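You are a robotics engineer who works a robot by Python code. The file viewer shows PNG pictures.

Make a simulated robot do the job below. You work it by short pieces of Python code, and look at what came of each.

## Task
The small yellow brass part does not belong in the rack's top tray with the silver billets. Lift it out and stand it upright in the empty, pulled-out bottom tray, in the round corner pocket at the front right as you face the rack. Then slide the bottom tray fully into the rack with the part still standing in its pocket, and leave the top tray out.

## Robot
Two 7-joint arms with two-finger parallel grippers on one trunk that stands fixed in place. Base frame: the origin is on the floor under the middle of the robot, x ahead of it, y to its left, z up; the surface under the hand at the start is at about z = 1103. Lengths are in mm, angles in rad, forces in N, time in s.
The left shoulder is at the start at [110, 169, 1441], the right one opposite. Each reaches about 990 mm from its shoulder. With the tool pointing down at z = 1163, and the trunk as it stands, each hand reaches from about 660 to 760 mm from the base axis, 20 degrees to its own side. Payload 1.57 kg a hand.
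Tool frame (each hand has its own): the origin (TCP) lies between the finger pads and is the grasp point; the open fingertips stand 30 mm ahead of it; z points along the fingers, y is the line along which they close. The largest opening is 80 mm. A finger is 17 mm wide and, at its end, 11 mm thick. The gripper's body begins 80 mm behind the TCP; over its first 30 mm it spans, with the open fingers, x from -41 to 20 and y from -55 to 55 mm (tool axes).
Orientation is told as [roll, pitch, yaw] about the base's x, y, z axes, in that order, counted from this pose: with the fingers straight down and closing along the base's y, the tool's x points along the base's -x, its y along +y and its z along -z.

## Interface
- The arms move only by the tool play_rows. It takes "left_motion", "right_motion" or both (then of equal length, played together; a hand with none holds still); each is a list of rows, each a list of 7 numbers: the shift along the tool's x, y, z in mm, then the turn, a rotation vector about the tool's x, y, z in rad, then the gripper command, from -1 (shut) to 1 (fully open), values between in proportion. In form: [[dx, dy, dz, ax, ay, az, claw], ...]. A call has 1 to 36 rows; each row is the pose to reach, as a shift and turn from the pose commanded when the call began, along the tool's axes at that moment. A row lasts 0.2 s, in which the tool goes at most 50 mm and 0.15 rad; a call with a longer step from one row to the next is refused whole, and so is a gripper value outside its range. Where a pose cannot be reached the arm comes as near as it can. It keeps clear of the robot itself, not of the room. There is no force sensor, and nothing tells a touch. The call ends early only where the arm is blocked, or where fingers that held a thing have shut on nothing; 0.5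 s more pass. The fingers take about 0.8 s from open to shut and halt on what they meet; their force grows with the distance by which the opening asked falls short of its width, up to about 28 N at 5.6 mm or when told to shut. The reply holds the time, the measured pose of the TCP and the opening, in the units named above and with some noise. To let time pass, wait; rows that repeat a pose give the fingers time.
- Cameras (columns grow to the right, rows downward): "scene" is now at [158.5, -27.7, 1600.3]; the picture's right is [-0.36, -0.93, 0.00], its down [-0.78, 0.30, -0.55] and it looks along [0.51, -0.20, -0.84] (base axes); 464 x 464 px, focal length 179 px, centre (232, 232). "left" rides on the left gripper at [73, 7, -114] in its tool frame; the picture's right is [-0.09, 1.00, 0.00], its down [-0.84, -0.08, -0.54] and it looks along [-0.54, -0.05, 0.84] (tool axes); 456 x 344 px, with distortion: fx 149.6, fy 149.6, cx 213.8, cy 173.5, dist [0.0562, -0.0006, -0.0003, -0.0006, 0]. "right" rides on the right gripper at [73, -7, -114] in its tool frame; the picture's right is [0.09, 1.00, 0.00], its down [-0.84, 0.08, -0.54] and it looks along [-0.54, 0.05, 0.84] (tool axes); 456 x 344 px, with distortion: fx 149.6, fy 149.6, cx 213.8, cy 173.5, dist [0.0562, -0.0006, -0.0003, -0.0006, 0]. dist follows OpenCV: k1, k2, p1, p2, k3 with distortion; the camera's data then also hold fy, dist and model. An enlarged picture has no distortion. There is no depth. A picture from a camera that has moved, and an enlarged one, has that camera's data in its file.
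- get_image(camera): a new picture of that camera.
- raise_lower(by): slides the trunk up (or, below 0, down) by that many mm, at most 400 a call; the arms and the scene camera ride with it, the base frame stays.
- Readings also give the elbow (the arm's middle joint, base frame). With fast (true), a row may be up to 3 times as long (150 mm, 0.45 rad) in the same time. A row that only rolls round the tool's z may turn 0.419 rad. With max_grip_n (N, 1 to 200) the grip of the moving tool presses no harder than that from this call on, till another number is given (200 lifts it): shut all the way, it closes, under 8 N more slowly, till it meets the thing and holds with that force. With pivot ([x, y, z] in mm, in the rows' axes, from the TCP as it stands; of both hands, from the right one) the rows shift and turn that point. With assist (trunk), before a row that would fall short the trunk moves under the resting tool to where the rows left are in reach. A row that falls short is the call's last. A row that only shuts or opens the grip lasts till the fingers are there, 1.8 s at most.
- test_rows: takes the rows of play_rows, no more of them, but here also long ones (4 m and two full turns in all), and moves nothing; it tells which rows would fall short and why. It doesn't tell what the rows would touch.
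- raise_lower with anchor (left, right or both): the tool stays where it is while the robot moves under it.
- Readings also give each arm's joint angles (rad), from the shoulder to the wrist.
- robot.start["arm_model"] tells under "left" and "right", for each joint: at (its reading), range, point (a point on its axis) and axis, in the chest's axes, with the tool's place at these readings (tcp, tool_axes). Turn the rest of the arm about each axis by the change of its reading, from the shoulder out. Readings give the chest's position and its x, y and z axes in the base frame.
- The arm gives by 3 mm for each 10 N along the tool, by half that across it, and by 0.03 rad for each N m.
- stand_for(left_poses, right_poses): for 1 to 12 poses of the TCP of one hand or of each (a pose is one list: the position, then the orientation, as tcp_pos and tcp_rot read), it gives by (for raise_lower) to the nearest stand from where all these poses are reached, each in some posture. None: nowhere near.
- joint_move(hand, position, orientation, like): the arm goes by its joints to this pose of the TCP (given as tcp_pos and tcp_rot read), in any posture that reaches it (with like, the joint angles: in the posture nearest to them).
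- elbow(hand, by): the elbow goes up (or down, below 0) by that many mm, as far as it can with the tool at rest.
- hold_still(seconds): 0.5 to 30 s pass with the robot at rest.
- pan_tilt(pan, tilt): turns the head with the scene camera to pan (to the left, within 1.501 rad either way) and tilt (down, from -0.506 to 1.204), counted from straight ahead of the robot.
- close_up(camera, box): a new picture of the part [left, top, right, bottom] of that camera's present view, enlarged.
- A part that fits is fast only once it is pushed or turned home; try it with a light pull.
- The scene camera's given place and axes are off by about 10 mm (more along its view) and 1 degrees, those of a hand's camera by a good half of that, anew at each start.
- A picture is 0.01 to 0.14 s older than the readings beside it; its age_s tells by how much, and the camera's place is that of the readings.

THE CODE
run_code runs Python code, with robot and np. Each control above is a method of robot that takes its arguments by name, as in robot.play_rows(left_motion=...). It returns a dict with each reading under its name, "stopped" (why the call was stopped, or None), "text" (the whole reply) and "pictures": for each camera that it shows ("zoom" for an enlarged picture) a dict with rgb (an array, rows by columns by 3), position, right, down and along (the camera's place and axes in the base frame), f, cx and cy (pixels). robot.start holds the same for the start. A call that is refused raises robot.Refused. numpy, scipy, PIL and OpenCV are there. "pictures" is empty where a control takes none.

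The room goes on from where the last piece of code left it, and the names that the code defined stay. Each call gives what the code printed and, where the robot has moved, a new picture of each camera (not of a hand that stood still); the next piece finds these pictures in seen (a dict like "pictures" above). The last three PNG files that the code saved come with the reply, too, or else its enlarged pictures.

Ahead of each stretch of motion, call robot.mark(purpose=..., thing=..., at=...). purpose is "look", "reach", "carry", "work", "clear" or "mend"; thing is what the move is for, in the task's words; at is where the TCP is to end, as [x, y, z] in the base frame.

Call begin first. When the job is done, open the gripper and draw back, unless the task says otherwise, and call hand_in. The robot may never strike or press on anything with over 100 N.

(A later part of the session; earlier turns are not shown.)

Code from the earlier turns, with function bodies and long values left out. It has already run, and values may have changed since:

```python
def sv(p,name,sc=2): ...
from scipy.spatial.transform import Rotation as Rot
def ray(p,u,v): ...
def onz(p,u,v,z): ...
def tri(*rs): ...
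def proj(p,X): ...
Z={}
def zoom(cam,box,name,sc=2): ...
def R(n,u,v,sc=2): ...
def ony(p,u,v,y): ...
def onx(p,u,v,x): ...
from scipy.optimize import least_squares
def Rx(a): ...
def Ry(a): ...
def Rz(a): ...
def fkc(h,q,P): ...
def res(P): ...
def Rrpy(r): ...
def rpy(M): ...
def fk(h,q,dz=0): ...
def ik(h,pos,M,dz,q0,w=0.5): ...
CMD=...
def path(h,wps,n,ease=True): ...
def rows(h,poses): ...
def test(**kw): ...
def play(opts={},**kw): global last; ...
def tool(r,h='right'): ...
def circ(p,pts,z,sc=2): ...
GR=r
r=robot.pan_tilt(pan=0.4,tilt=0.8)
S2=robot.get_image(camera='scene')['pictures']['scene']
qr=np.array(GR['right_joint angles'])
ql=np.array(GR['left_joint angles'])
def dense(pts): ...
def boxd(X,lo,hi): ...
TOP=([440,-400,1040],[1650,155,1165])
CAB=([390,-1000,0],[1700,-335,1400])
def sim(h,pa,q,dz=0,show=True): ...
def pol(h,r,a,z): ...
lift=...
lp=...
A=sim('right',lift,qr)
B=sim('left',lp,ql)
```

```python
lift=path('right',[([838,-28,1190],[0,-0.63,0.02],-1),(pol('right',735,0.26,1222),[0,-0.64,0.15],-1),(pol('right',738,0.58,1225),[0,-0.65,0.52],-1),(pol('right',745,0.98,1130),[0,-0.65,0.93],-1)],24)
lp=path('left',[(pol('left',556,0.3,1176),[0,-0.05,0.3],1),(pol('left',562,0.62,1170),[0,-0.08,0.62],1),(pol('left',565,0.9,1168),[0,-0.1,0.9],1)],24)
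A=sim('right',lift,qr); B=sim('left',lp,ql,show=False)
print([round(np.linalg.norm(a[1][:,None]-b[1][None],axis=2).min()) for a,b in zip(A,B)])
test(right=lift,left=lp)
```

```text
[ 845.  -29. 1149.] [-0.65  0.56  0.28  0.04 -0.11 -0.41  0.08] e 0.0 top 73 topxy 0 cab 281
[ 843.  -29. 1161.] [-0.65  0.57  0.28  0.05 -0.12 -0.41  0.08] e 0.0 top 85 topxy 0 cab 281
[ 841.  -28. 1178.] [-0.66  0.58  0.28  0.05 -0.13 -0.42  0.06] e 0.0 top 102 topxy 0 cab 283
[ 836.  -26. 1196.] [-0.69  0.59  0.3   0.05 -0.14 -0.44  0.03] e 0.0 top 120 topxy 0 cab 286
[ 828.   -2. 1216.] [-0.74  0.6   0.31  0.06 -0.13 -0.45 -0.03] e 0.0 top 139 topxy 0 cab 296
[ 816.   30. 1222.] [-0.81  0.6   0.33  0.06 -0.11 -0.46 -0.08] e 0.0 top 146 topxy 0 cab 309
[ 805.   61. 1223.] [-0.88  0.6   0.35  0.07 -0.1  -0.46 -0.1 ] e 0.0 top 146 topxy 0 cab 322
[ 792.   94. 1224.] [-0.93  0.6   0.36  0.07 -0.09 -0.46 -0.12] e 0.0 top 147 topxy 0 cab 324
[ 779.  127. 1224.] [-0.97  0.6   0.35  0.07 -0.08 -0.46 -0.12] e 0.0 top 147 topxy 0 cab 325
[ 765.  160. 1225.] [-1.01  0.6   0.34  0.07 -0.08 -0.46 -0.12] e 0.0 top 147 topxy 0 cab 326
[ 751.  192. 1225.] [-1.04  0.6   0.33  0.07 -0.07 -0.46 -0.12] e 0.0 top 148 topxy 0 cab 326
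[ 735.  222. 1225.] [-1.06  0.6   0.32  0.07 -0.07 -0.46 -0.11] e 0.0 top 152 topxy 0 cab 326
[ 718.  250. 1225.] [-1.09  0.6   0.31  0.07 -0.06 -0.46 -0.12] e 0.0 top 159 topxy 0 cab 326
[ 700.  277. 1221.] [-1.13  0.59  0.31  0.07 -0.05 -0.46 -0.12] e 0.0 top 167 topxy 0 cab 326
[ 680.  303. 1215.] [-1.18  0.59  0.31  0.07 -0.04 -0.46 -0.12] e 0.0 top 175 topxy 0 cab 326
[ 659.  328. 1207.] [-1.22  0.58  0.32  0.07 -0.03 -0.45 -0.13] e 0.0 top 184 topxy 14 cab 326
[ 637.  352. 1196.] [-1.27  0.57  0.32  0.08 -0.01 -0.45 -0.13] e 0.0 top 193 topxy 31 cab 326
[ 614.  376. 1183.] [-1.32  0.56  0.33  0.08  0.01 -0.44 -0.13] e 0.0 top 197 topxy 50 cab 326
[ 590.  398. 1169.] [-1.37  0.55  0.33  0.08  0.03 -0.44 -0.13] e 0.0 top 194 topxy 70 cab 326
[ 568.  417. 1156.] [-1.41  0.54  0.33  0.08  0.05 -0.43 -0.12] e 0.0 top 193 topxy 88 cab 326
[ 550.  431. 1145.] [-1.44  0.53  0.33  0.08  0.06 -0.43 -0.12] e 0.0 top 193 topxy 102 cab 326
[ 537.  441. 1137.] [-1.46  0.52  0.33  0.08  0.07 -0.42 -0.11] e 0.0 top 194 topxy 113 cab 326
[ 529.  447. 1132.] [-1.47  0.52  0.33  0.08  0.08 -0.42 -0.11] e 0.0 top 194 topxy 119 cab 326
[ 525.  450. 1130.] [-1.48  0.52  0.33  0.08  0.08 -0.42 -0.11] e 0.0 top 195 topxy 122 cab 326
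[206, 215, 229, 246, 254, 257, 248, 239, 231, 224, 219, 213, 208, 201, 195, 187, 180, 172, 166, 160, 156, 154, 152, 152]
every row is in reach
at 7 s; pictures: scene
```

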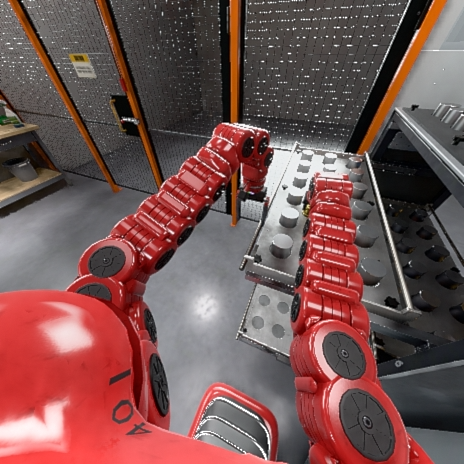

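```python
print([onz(Z['l2'],u/2,v/2,1145) for u,v in ((575,0),(690,590))])
lp=path('left',[([674,173,1203],[0,-0.17,0.0],1),(pol('left',580,0.16,1210),[0,-0.24,0.16],1),(pol('left',582,0.55,1210),[0,-0.24,0.55],1),(pol('left',582,0.88,1210),[0,-0.24,0.88],1)],24)
B=sim('left',lp[:8],ql)
t=test(right=lift,left=lp)
if t['text'].startswith('every row'):
    robot.mark(purpose='carry',thing='small yellow brass part',at=[525,450,1130])
    r=play(right=lift,left=lp)
    zoom('right',[150,110,290,216],'r8')
    q=np.array(r['right_joint angles']); p,M,pts=fk('right',q); print(p, boxd(dense(pts)[:,:2],TOP[0][:2],TOP[1][:2]))
```

```text
[array([ 536.97 ,  135.389, 1145.   ]), array([ 643.773,  131.206, 1145.   ])]
[ 656.  170. 1187.] [ 0.86  0.65 -0.53  0.09  0.36 -0.68  0.35] e 6.9 top 133 topxy 15 cab 505
[ 661.  170. 1192.] [ 0.88  0.65 -0.54  0.1   0.35 -0.68  0.36] e 2.0 top 138 topxy 15 cab 505
[ 669.  171. 1199.] [ 0.92  0.65 -0.56  0.11  0.34 -0.67  0.37] e 0.0 top 144 topxy 16 cab 506
[ 675.  174. 1204.] [ 0.95  0.65 -0.58  0.12  0.33 -0.66  0.37] e 0.0 top 148 topxy 18 cab 508
[ 678.  190. 1207.] [ 1.    0.64 -0.59  0.12  0.31 -0.66  0.37] e 0.0 top 153 topxy 33 cab 524
[ 681.  224. 1209.] [ 1.06  0.64 -0.59  0.12  0.3  -0.65  0.37] e 0.0 top 165 topxy 64 cab 555
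[ 683.  259. 1210.] [ 1.1   0.64 -0.58  0.12  0.28 -0.65  0.37] e 0.0 top 182 topxy 95 cab 578
[ 681.  287. 1210.] [ 1.13  0.64 -0.57  0.12  0.28 -0.65  0.37] e 0.0 top 198 topxy 121 cab 578
every row is in reach
clock: 13.5
left_tcp_pos: [479.6, 616.8, 1210.7]
left_tcp_rot: [0.001, -0.237, 0.88]
left_width: 79.8
left_joint angles: [1.749, 0.59, -0.555, 0.168, 0.134, -0.698, 0.333]
left_elbow: [283.8, 477.4, 1381.1]
right_tcp_pos: [527.2, 447.7, 1130.6]
right_tcp_rot: [-0.007, -0.65, 0.933]
right_width: 33.1
right_joint angles: [-0.894, 0.454, -0.077, 0.195, -0.101, -0.499, 0.079]
right_elbow: [332.4, 170.4, 1260.5]
left joints allow a turn about the tool's z of: [3.316, -2.618]
right joints allow a turn about the tool's z of: [3.142, -3.316]
trunk travel left (down, up): [-754.0, 136.0]
chest position: [2.5, 3.4, 1352.0]
chest axes: [[1.0, 0.0, -0.0024], [0.0, 1.0, -0.0026], [0.0024, 0.0026, 1.0]]
head pan, tilt: [0.401, 0.801]
stopped None
r8 (347, 456, 3) 493.2 208.0 207.0
[ 526.419  445.819 1131.414] 98.45895509149278
at 14 s; pictures: scene, right, left, r8.png
```

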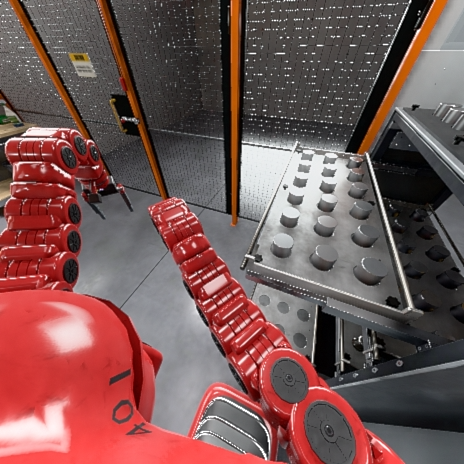

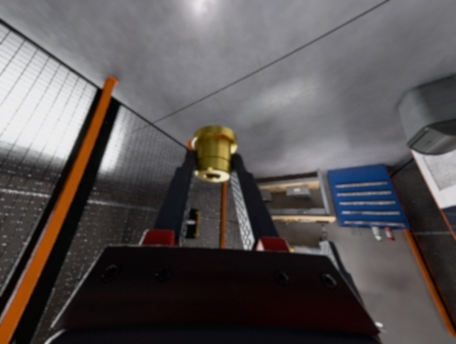

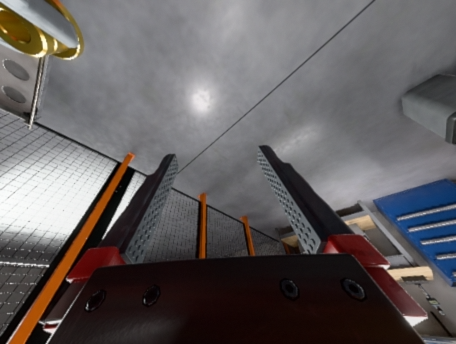

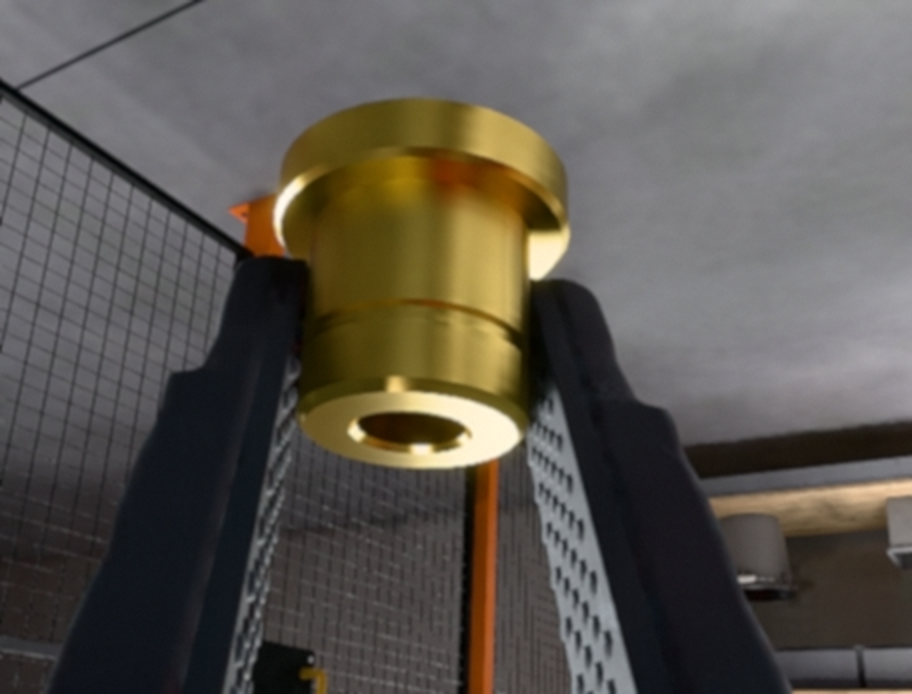

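```python
print('bin',onz(seen['left'],405,105,0),onz(seen['left'],440,75,0))
zoom('scene',[230,280,320,370],'s6')
zoom('scene',[225,225,305,305],'s7')
zoom('scene',[300,290,410,400],'s8')
S3=seen['scene']
```

```text
bin [-325.083 2099.458    0.   ] [-494.783 1984.48     0.   ]
s6 (464, 464, 3) 922.1 10.3 -247.5
s7 (464, 464, 3) 1037.4 40.6 40.6
s8 (464, 464, 3) 754.4 -286.8 -244.7
at 14 s; pictures: s6.png, s7.png, s8.png
```

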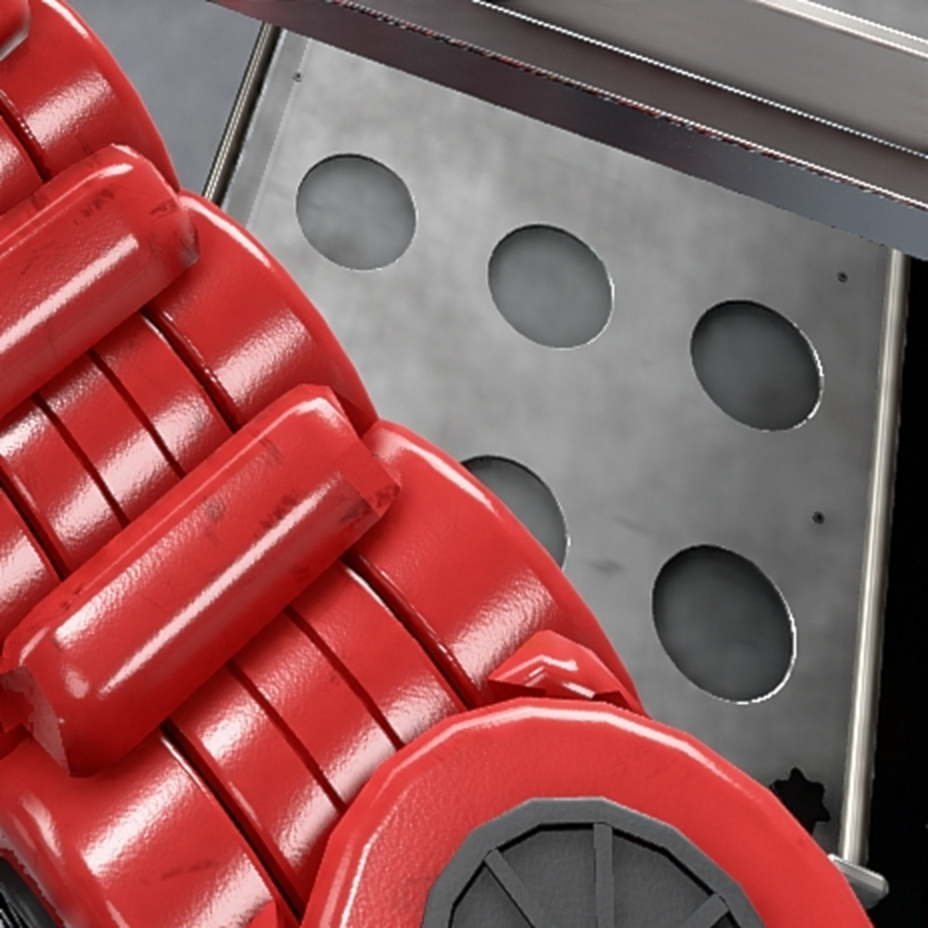

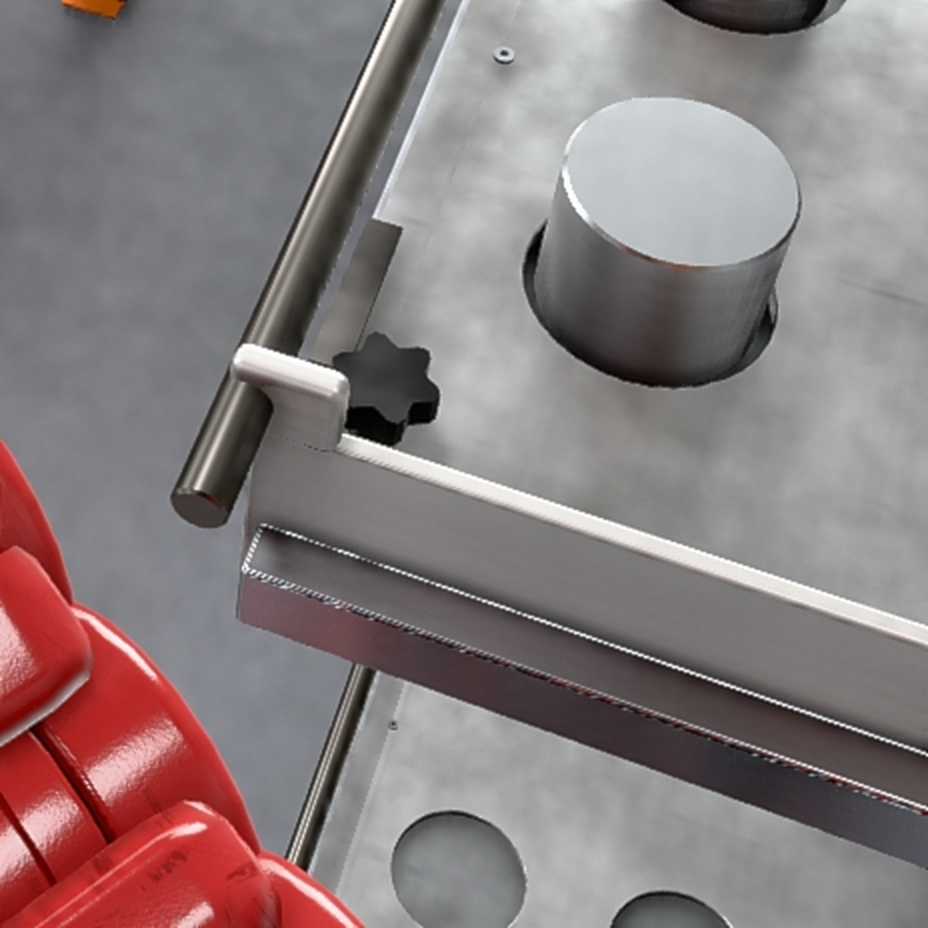

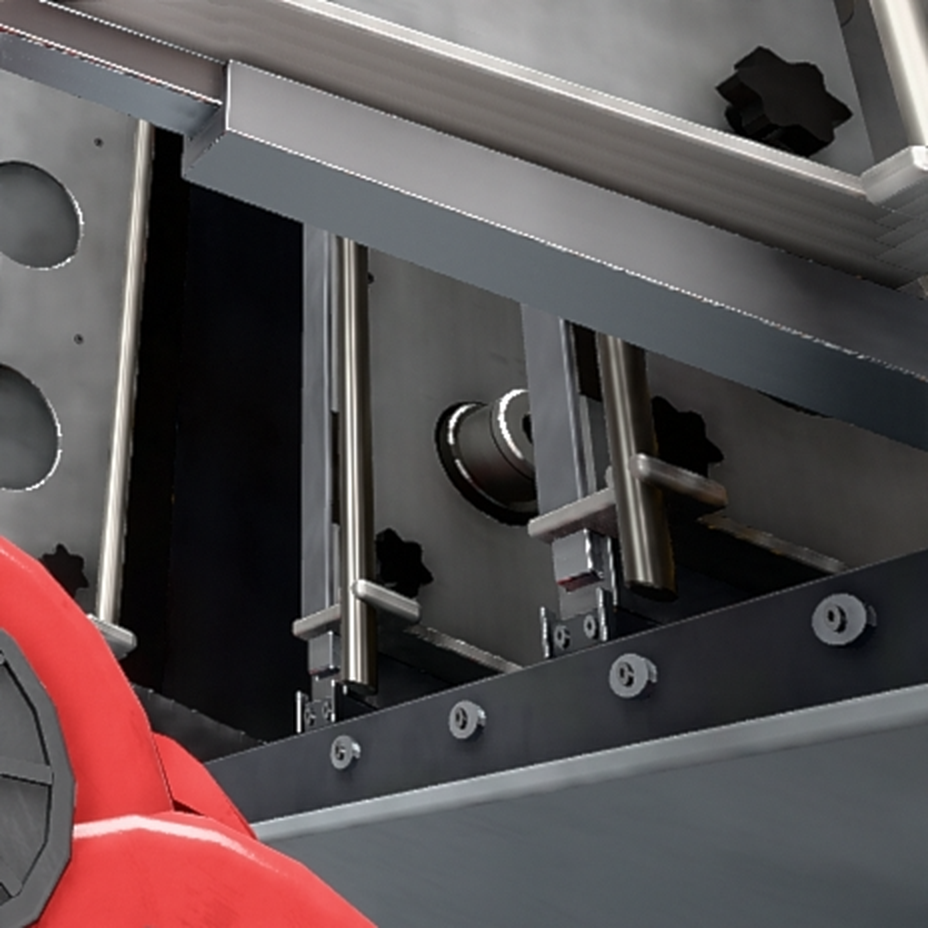

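```python
print(onx(Z['s7'],200/2,505/2,450))
robot.mark(purpose='carry',thing='small yellow brass part',at=[525,450,560])
r=robot.raise_lower(by=-400); print(r['stopped'],r['right_tcp_pos'],r['chest position'])
if not r['stopped']:
    r=robot.raise_lower(by=-170)
print(r['text']); last=r
```

```text
[ 450.     125.388 1152.105]
None [526.5, 447.4, 730.6] [2.5, 2.7, 954.6]
clock: 22.0
left_tcp_pos: [479.1, 616.0, 642.4]
left_tcp_rot: [0.001, -0.237, 0.88]
left_width: 79.8
left_joint angles: [1.756, 0.595, -0.557, 0.162, 0.15, -0.691, 0.339]
left_elbow: [285.1, 481.7, 813.5]
right_tcp_pos: [523.8, 449.3, 560.9]
right_tcp_rot: [-0.006, -0.651, 0.932]
right_width: 33.1
right_joint angles: [-0.925, 0.454, -0.054, 0.194, -0.086, -0.496, 0.072]
right_elbow: [333.9, 170.4, 692.1]
trunk travel left (down, up): [-184.0, 706.0]
chest position: [1.6, 2.4, 784.8]
chest axes: [[1.0, 0.0001, -0.0023], [-0.0001, 1.0, -0.0026], [0.0023, 0.0026, 1.0]]
head pan, tilt: [0.401, 0.801]
at 22 s; pictures: scene, right, left
```

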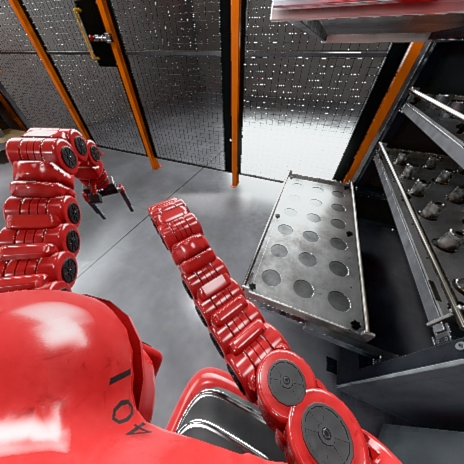

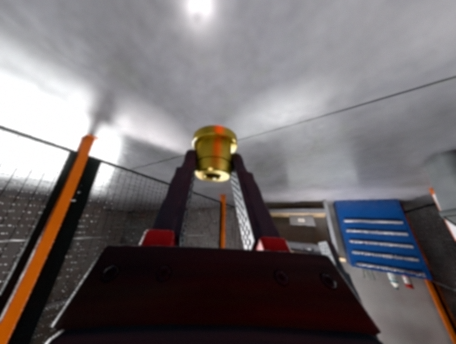

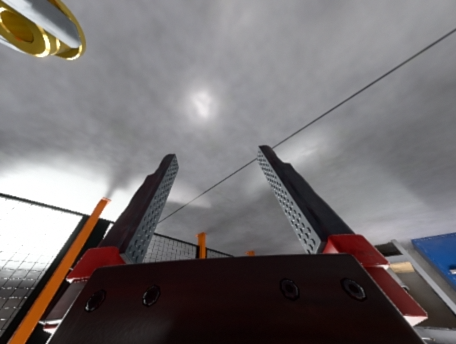

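```python
DZ=-569.4
for h in CMD: CMD[h][0]=CMD[h][0]+[0,0,-570]
S4=seen['scene']
zoom('scene',[235,250,305,320],'s9')
zoom('scene',[230,160,464,394],'s10')
zoom('scene',[310,260,400,350],'s11')
```

```text
s9 (464, 464, 3) 1185.5 -19.9 -119.3
s10 (464, 464, 3) 354.7 4.0 142.8
s11 (464, 464, 3) 922.1 -402.1 -144.4
at 22 s; pictures: s9.png, s10.png, s11.png
```

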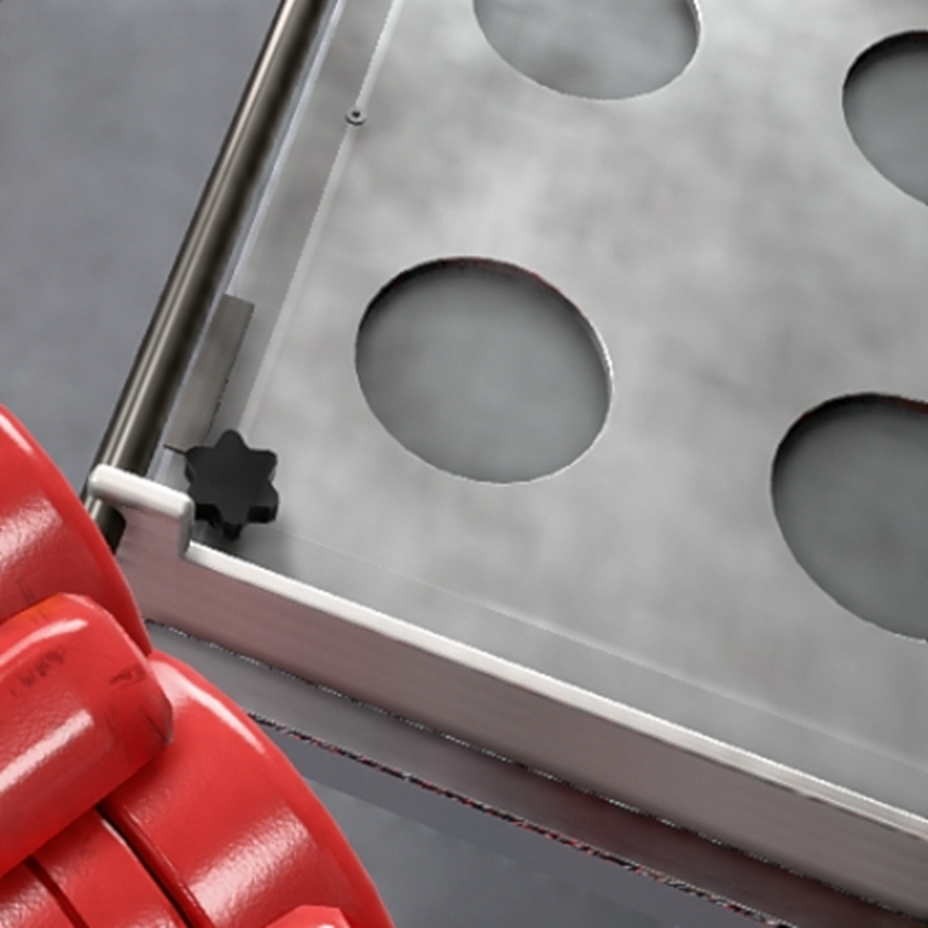

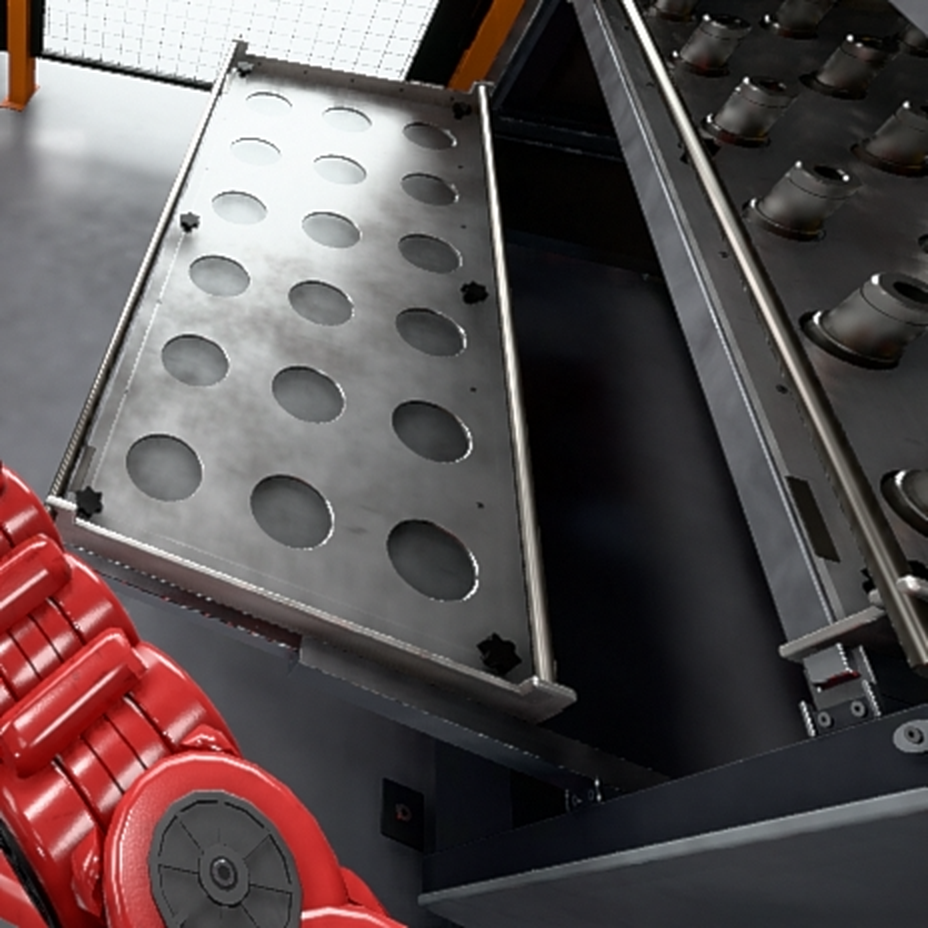

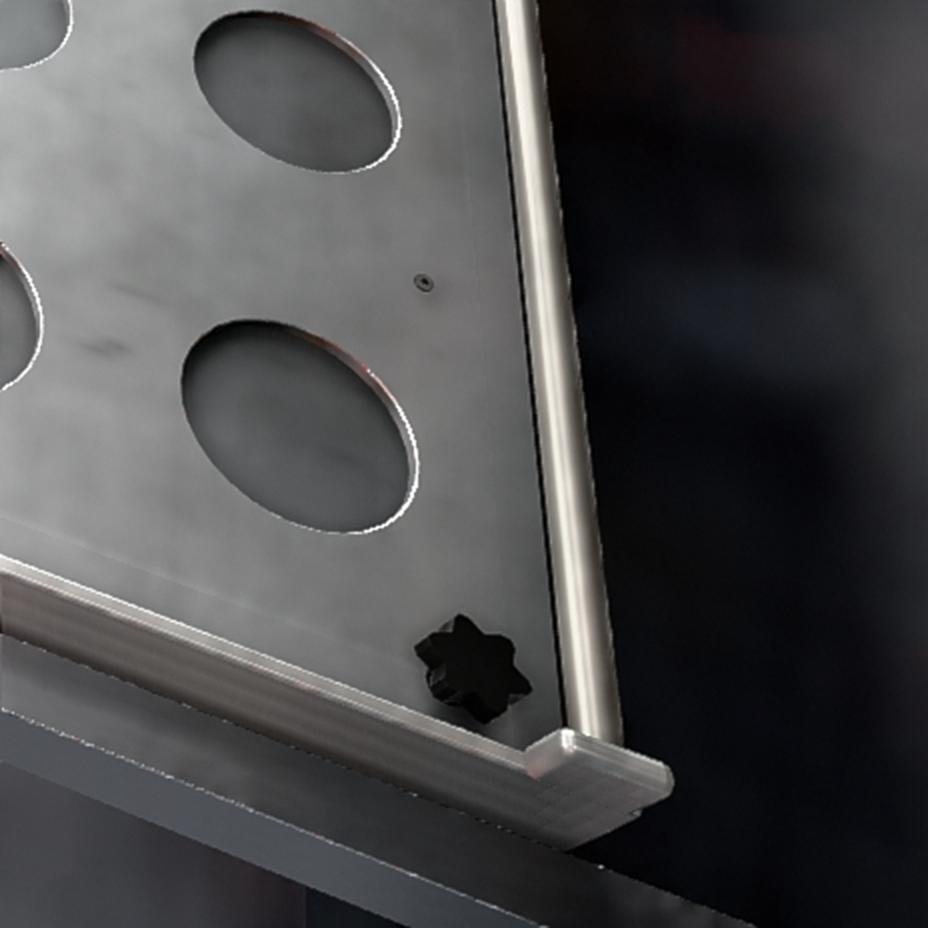

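```python
def corr(p,e):
    B=np.array([p['right'],p['down'],p['along']]).T; N=B@Rot.from_rotvec(e[3:]).as_matrix(); o=dict(p)
    o['position']=np.array(p['position'])+B@e[:3]; o['right'],o['down'],o['along']=N.T; return o
obs={'ts':[('s3',268,167),('s7',504,55)],'bs':[('s2',270,401),('s9',355,117),('l1',559,517)],'bb':[('s6',818,517),('s11',423,282)],
'tk':[('s3',322,537),('s7',385,378)],'bk':[('s2',343,660),('s9',231,478),('l1',517,249)],'pt':[('s1',396,431)],'b11':[('s3',476,188),('s7',682,182)],
'tbe':[('s3',197,777),('s7',200,505)],'bbe':[('s2',315,808),('l1',546,91)],'p11':[('s9',483,368),('l1',451,401)],'p31':[('s6',723,622),('s11',299,424)],'p12':[('s6',356,211),('s10',195,359),('l1',490,637)],'ft1':[('s4',840,760)],'ft2':[('s4',527,848)]}
names=list(obs); X0={'ts':[690,110,1103],'bs':[690,110,323],'bb':[690,-290,323],'tk':[527,105,1128],'bk':[527,105,348],'pt':[853,-28.7,1145],'b11':[609,40,1152.5],'tbe':[450,135,1150],'bbe':[450,135,370],'p11':[609,40,323],'p31':[609,-228,323],'p12':[769,40,323],'ft1':[653.8,124.6,1156],'ft2':[653.8,215.5,1156]}
def rs(v):
    es,el=v[:6],v[6:12]; X=dict(zip(names,v[12:].reshape(-1,3))); o=[]
    for n in names:
        for c,u,w in obs[n]:
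            p=corr(Z[c],es if c[0]=='s' else el); o+=list((proj(p,X[n])-[u/2,w/2])/p['f']/0.002)
    o+=list(es/[8,8,15,.015,.015,.015])+list(el/[5,5,8,.01,.01,.01])
    o+=list((X['pt']-X0['pt'])/1.5)+list((X['ft1']-X0['ft1'])/3)+list((X['ft2']-X0['ft2'])/3)+[(X['ts'][2]-1103.5)/1.5,(X['b11'][2]-1152.5)/1.5,(X['b11'][1]-39.5)/3]
    o+=[(X[a][2]-X['bs'][2])/1 for a in ('bb','p11','p31','p12')]
    o+=[(X['ts'][0]-X['bs'][0])/1,(X['tk'][0]-X['bk'][0])/1,(X['tbe'][0]-X['bbe'][0]),(X['p12'][0]-770.5)/2,(X['tk']-X['ts']-X['bk']+X['bs'])[2],(X['tbe']-X['ts']-X['bbe']+X['bs'])[2]]
    return np.array(o)
f=least_squares(rs,np.r_[np.zeros(12),np.array([X0[n] for n in names],float).ravel()]); ES=f.x[:6]; print(ES,f.x[6:12],np.abs(f.fun).max())
for n,x in zip(names,f.x[12:].reshape(-1,3)): print(n,x)
zb=f.x[12:].reshape(-1,3)[1,2]; zbar=f.x[12:].reshape(-1,3)[8,2]
c9,c10=corr(Z['s9'],ES),corr(Z['s10'],ES)
print('pocket',circ(c9,[(355,355),(385,288),(465,256),(560,295),(612,385),(580,455),(505,483),(400,440)],zb))
print('bar',[onz(c9,u/2,v/2,zbar) for u,v in ((128,450),(300,5))],onz(c10,238/2,50/2,zbar))
print('side wall top',[onx(c9,u/2,v/2,497) for u,v in ((200,553),(920,838))], onx(corr(Z['s11'],ES),520/2,760/2,497))
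print('closed bar end',onx(c10,922/2,662/2,455),onx(corr(Z['s8'],ES),360/2,688/2,455),onx(corr(Z['s8'],ES),650/2,592/2,455),onx(corr(Z['s5'],ES),235/2,720/2,455))
print('lug',onx(c10,782/2,652/2,497),'front lower edge',ony(c10,785/2,635/2,-345))
```

```text
[-4.113  1.788 15.96   0.009  0.006  0.01 ] [-0.305 -0.439  3.248 -0.001 -0.004  0.004] 1.0640013565154147
ts [ 692.217  105.09  1103.993]
bs [691.943 107.418 341.284]
bb [ 691.263 -275.564  341.308]
tk [ 528.87   101.117 1128.051]
bk [528.824 103.216 365.321]
pt [ 853.014  -28.765 1145.022]
b11 [ 610.387   39.207 1152.584]
tbe [ 455.568  130.422 1150.6  ]
bbe [455.63  133.421 387.995]
p11 [610.13   40.951 341.255]
p31 [ 609.507 -228.846  341.291]
p12 [771.168  41.738 341.367]
ft1 [ 653.506  125.304 1155.916]
ft2 [ 652.651  216.321 1155.167]
pocket [610.613  41.356  41.077   0.563]
bar [array([513.614, 132.446, 387.995]), array([694.978, 133.528, 387.995])] [1502.239  122.392  387.995]
side wall top [array([497.   , 103.58 , 375.799]), array([ 497.   , -102.518,  368.669])] [ 497.   -280.93  373.81]
closed bar end [ 455.    -335.835  645.467] [ 455.    -345.967  641.196] [ 455.    -345.263  895.815] [ 455.    -345.072  644.216]
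lug [ 497.    -349.317  551.335] front lower edge [ 502.157 -345.     562.666]
at 22 s; pictures: none, as the robot has not moved
```

```python
pg,Mg=tool(GR); base_t=Mg.T@(np.array([852.7,-29.6,1103.5])-pg); print(base_t)
Mp=Rrpy([0,-0.63,0.15]); tp=np.array([610.5,41.2,333])-Mp@base_t; print(tp)
pa=path('right',[([590,290,535],[0,-0.64,0.62],-1),([603,125,478],[0,-0.63,0.27],-1),(tp+[0,14,76],[0,-0.63,0.16],-1),(tp+[0,0,40],Mp,-1)],16)
q=np.array(last['right_joint angles']); A=sim('right',pa,q,DZ)
t=test(right=pa)
if t['text'].startswith('every row'):
    robot.mark(purpose='carry',thing='small yellow brass part',at=[float(a) for a in pa[-1][0]])
    r=play(right=pa)
    zoom('right',[130,30,310,166],'r9')
```

```text
[17.104 -0.23  38.158]
[601.902  40.133 373.91 ]
[528. 444. 560.] [-0.92  0.45 -0.05  0.2  -0.08 -0.5   0.08] e 0.0 top 308 topxy 97 cab 324
[537. 429. 558.] [-0.9   0.44 -0.05  0.22 -0.09 -0.52  0.08] e 0.0 top 308 topxy 90 cab 323
[550. 405. 556.] [-0.88  0.42 -0.05  0.26 -0.11 -0.54  0.08] e 0.0 top 308 topxy 77 cab 322
[565. 372. 551.] [-0.85  0.39 -0.05  0.29 -0.12 -0.57  0.09] e 0.0 top 307 topxy 61 cab 320
[578. 339. 545.] [-0.82  0.36 -0.04  0.33 -0.14 -0.59  0.09] e 0.0 top 308 topxy 43 cab 318
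[588. 305. 538.] [-0.8   0.34 -0.04  0.37 -0.16 -0.61  0.1 ] e 0.0 top 311 topxy 26 cab 317
[593. 270. 530.] [-0.78  0.31 -0.03  0.4  -0.19 -0.64  0.12] e 0.0 top 318 topxy 11 cab 315
[597. 236. 520.] [-0.76  0.29 -0.03  0.43 -0.22 -0.65  0.14] e 0.0 top 329 topxy 0 cab 313
[600. 201. 507.] [-0.73  0.26 -0.02  0.46 -0.24 -0.67  0.16] e 0.0 top 342 topxy 0 cab 311
[602. 166. 494.] [-0.7   0.24 -0.02  0.48 -0.27 -0.68  0.17] e 0.0 top 355 topxy 0 cab 309
[603. 131. 480.] [-0.66  0.21 -0.03  0.51 -0.31 -0.68  0.17] e 0.0 top 369 topxy 0 cab 306
[603.  94. 469.] [-0.61  0.19 -0.06  0.53 -0.4  -0.68  0.13] e 0.0 top 371 topxy 0 cab 303
[602.  61. 455.] [-0.57  0.16 -0.06  0.55 -0.4  -0.68  0.12] e 0.0 top 371 topxy 0 cab 302
[602.  47. 438.] [-0.54  0.14 -0.07  0.55 -0.39 -0.66  0.13] e 0.0 top 371 topxy 0 cab 302
[602.  41. 421.] [-0.52  0.13 -0.07  0.54 -0.37 -0.65  0.13] e 0.0 top 371 topxy 0 cab 302
[602.  40. 414.] [-0.51  0.13 -0.07  0.54 -0.37 -0.64  0.14] e 0.0 top 371 topxy 0 cab 302
every row is in reach
clock: 26.1
left_tcp_pos: [478.5, 616.7, 640.2]
left_tcp_rot: [0.001, -0.237, 0.88]
left_width: 79.8
left_joint angles: [1.756, 0.593, -0.557, 0.161, 0.143, -0.689, 0.335]
left_elbow: [283.3, 479.2, 810.0]
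right_tcp_pos: [601.1, 38.6, 414.1]
right_tcp_rot: [-0.003, -0.629, 0.148]
right_width: 33.1
right_joint angles: [-0.518, 0.126, -0.035, 0.541, -0.305, -0.642, 0.18]
right_elbow: [312.5, -41.5, 495.2]
right joints allow a turn about the tool's z of: [3.142, -3.84]
trunk travel left (down, up): [-184.0, 706.0]
chest position: [2.2, 1.1, 785.2]
chest axes: [[1.0, 0.0, -0.0024], [0.0, 1.0, -0.0016], [0.0024, 0.0016, 1.0]]
head pan, tilt: [0.401, 0.801]
stopped None
r9 (347, 456, 3) 386.5 212.6 359.8
at 26 s; pictures: scene, right, r9.png
```

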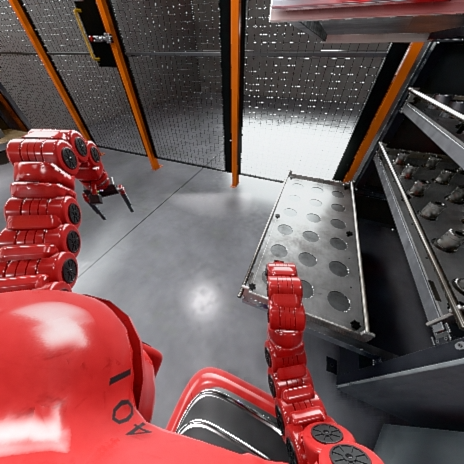

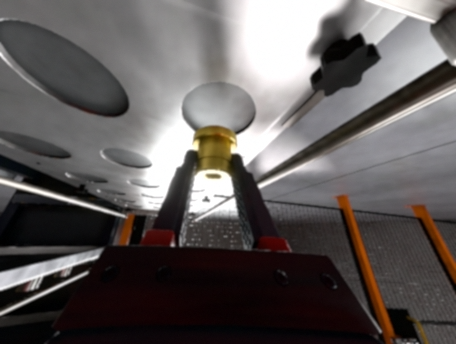

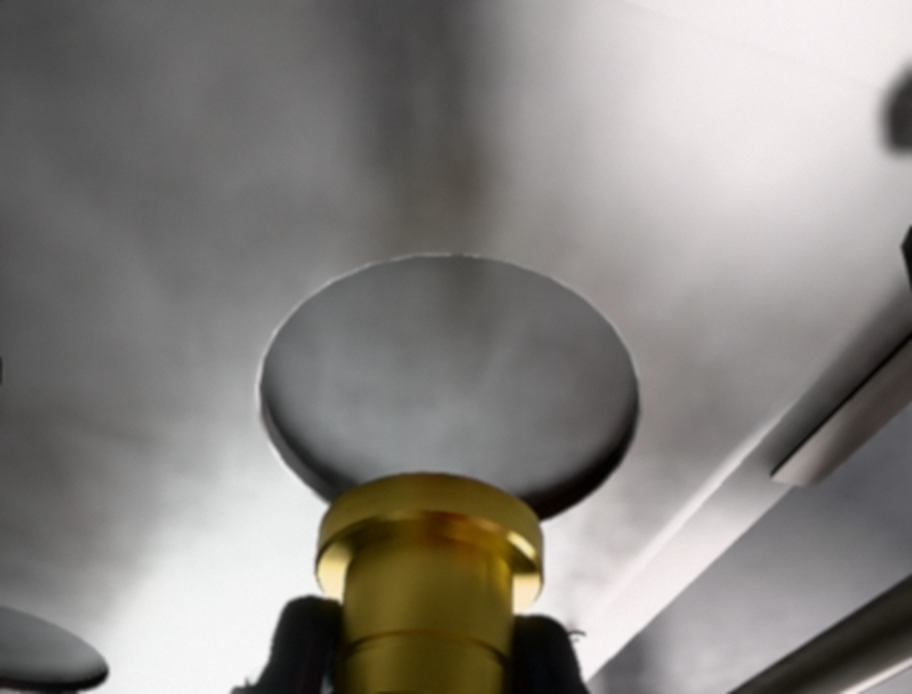

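```python
rim=[(258,390),(280,325),(350,272),(445,254),(540,277),(610,325),(640,400),(620,465),(560,515),(320,497),(275,450)]
for z in (335,338,341,344,347): print(z,circ(Z['r9'],rim,z))
zoom('right',[60,60,150,128],'r10')
zoom('right',[0,0,170,128],'r11')
zoom('scene',[322,283,358,319],'s12')
print(tri(ray(corr(Z['s9'],ES),355/2,117/2),R('r9',576,635)))
```

```text
335 [615.929  41.416  43.087   0.25 ]
338 [612.664  40.726  42.072   0.244]
341 [609.4    40.036  41.057   0.238]
344 [606.135  39.345  40.043   0.232]
347 [602.871  38.655  39.028   0.226]
r10 (347, 456, 3) 784.4 769.4 572.0
r11 (347, 456, 3) 429.8 565.8 465.5
s12 (464, 464, 3) 2305.2 -1160.0 -657.3
(array([693.795, 106.824, 338.477]), [0.7, 0.7])
at 26 s; pictures: r10.png, r11.png, s12.png
```

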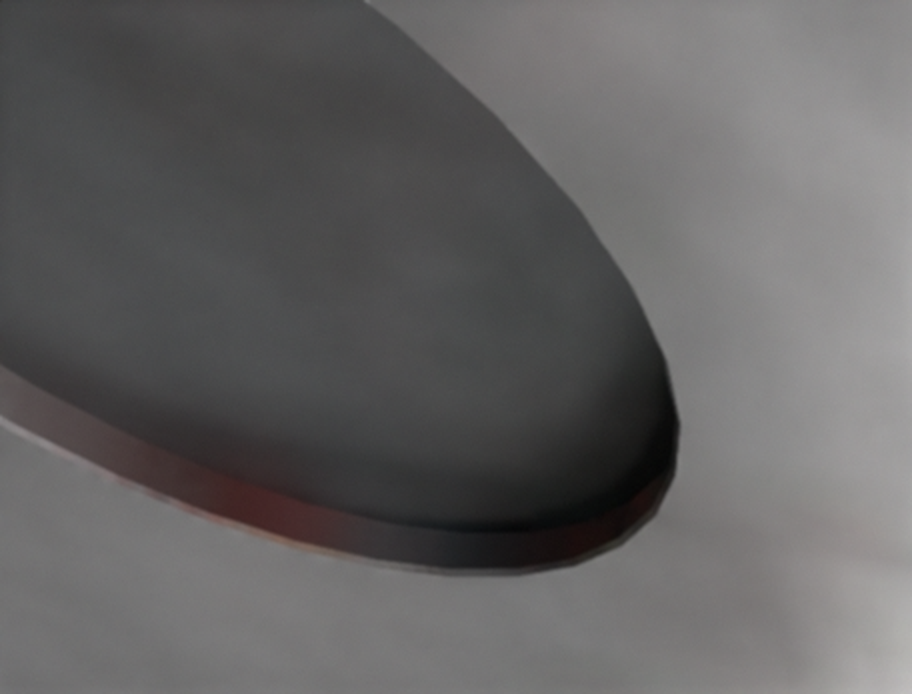

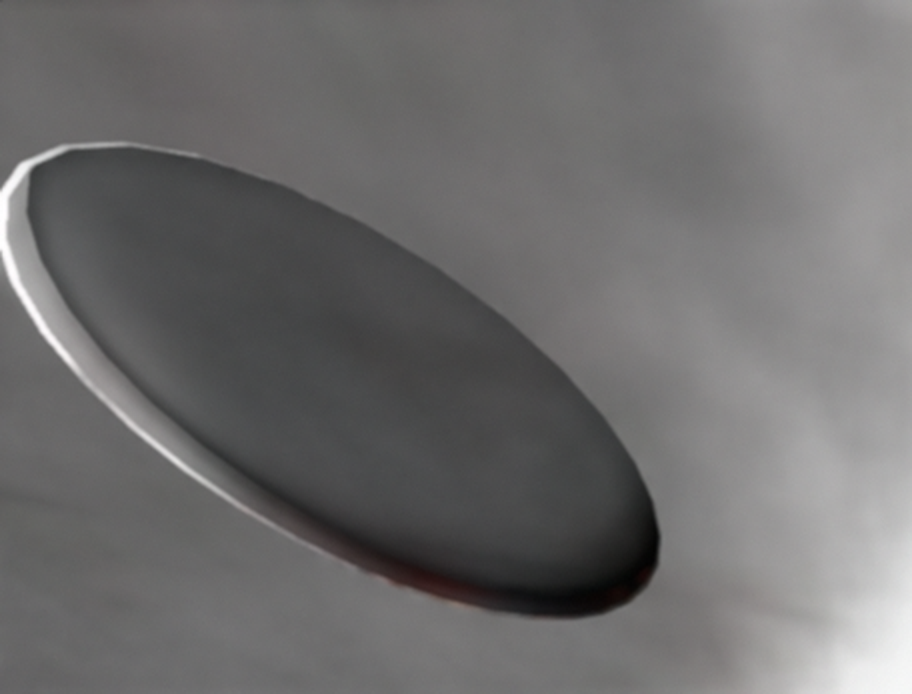

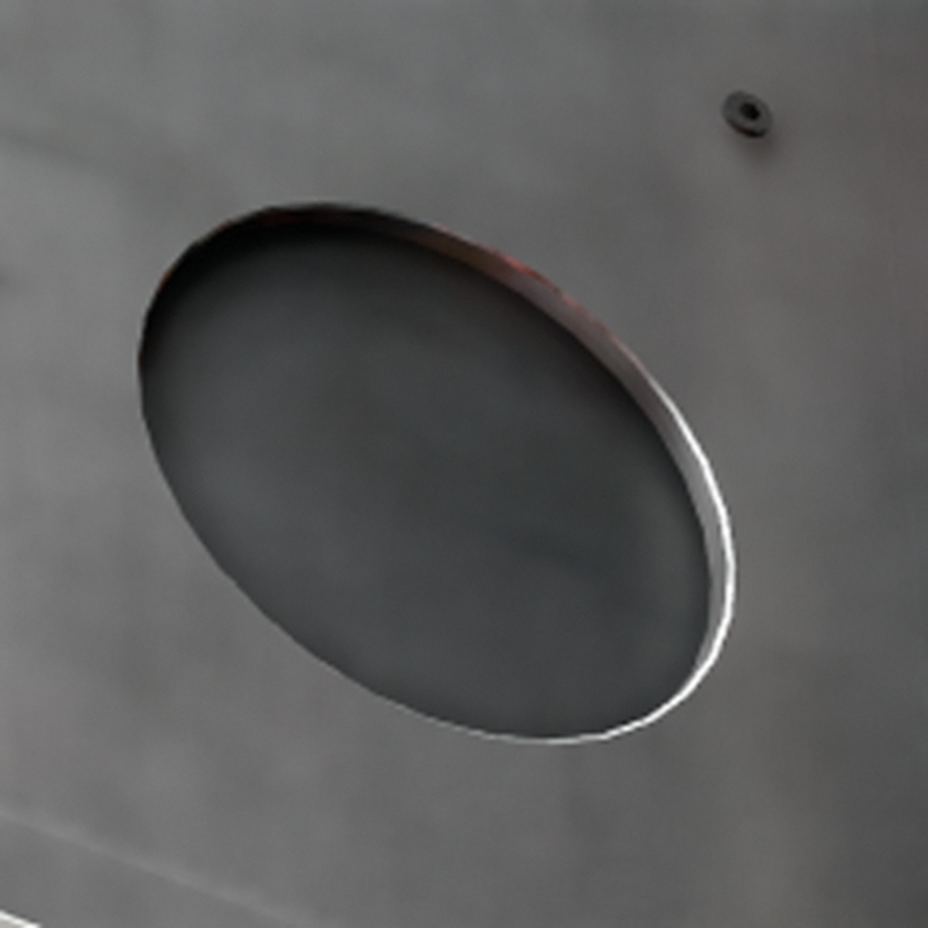

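```python
top=[(0,420),(120,477),(300,550),(470,574),(600,556),(660,510),(679,430),(640,300),(580,210),(480,100),(370,3)]
low=[(0,365),(120,432),(250,490),(370,522),(470,531),(580,520),(650,487)]
c0=circ(Z['r10'],top,340); print(c0)
for z in (337,335,334,333,332,330):
    X=np.array([onz(Z['r10'],u/2,v/2,z)[:2] for u,v in low]); print(z,(np.linalg.norm(X-c0[:2],axis=1)-c0[2]))
```

```text
[609.751 -94.566  42.133   0.329]
337 [-4.685 -4.312 -3.45  -3.585 -3.885 -2.893 -1.377]
335 [-1.431 -1.001 -0.282 -0.793 -1.646 -1.546 -0.841]
334 [ 0.199  0.655  1.31   0.626 -0.485 -0.811 -0.507]
333 [ 1.83   2.31   2.906  2.057  0.701 -0.039 -0.132]
332 [3.462 3.966 4.505 3.501 1.91  0.769 0.285]
330 [6.73  7.279 7.713 6.42  4.389 2.486 1.236]
at 26 s; pictures: none, as the robot has not moved
```

```python
tp2=np.array([602.4,40.6,373.4])
pa=path('right',[(tp2+[0,0,4],Mp,-1)],4)+[(tp2,Mp,-1.0)]
robot.mark(purpose='carry',thing='small yellow brass part',at=[602,41,373])
r=play(right=pa); PL=r
zoom('right',[150,110,290,216],'r12')
zoom('right',[140,80,300,200],'r13')
```

```text
clock: 27.4
left_tcp_pos: [478.2, 616.7, 640.5]
left_tcp_rot: [-0.001, -0.237, 0.88]
left_width: 79.8
left_joint angles: [1.756, 0.593, -0.557, 0.161, 0.143, -0.689, 0.335]
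left_elbow: [282.5, 478.8, 812.6]
right_tcp_pos: [601.7, 40.2, 376.5]
right_tcp_rot: [-0.003, -0.636, 0.149]
right_width: 33.1
right_joint angles: [-0.508, 0.108, -0.047, 0.517, -0.307, -0.59, 0.204]
right_elbow: [306.3, -45.8, 476.4]
right joints allow a turn about the tool's z of: [3.142, -3.84]
trunk travel left (down, up): [-184.0, 706.0]
chest position: [1.7, 1.1, 785.4]
chest axes: [[1.0, 0.0, -0.0018], [0.0, 1.0, -0.0016], [0.0018, 0.0016, 1.0]]
head pan, tilt: [0.401, 0.801]
stopped None
r12 (347, 456, 3) 493.2 208.0 207.0
r13 (347, 456, 3) 433.8 210.6 267.6
at 27 s; pictures: scene, right, r12.png, r13.png
```

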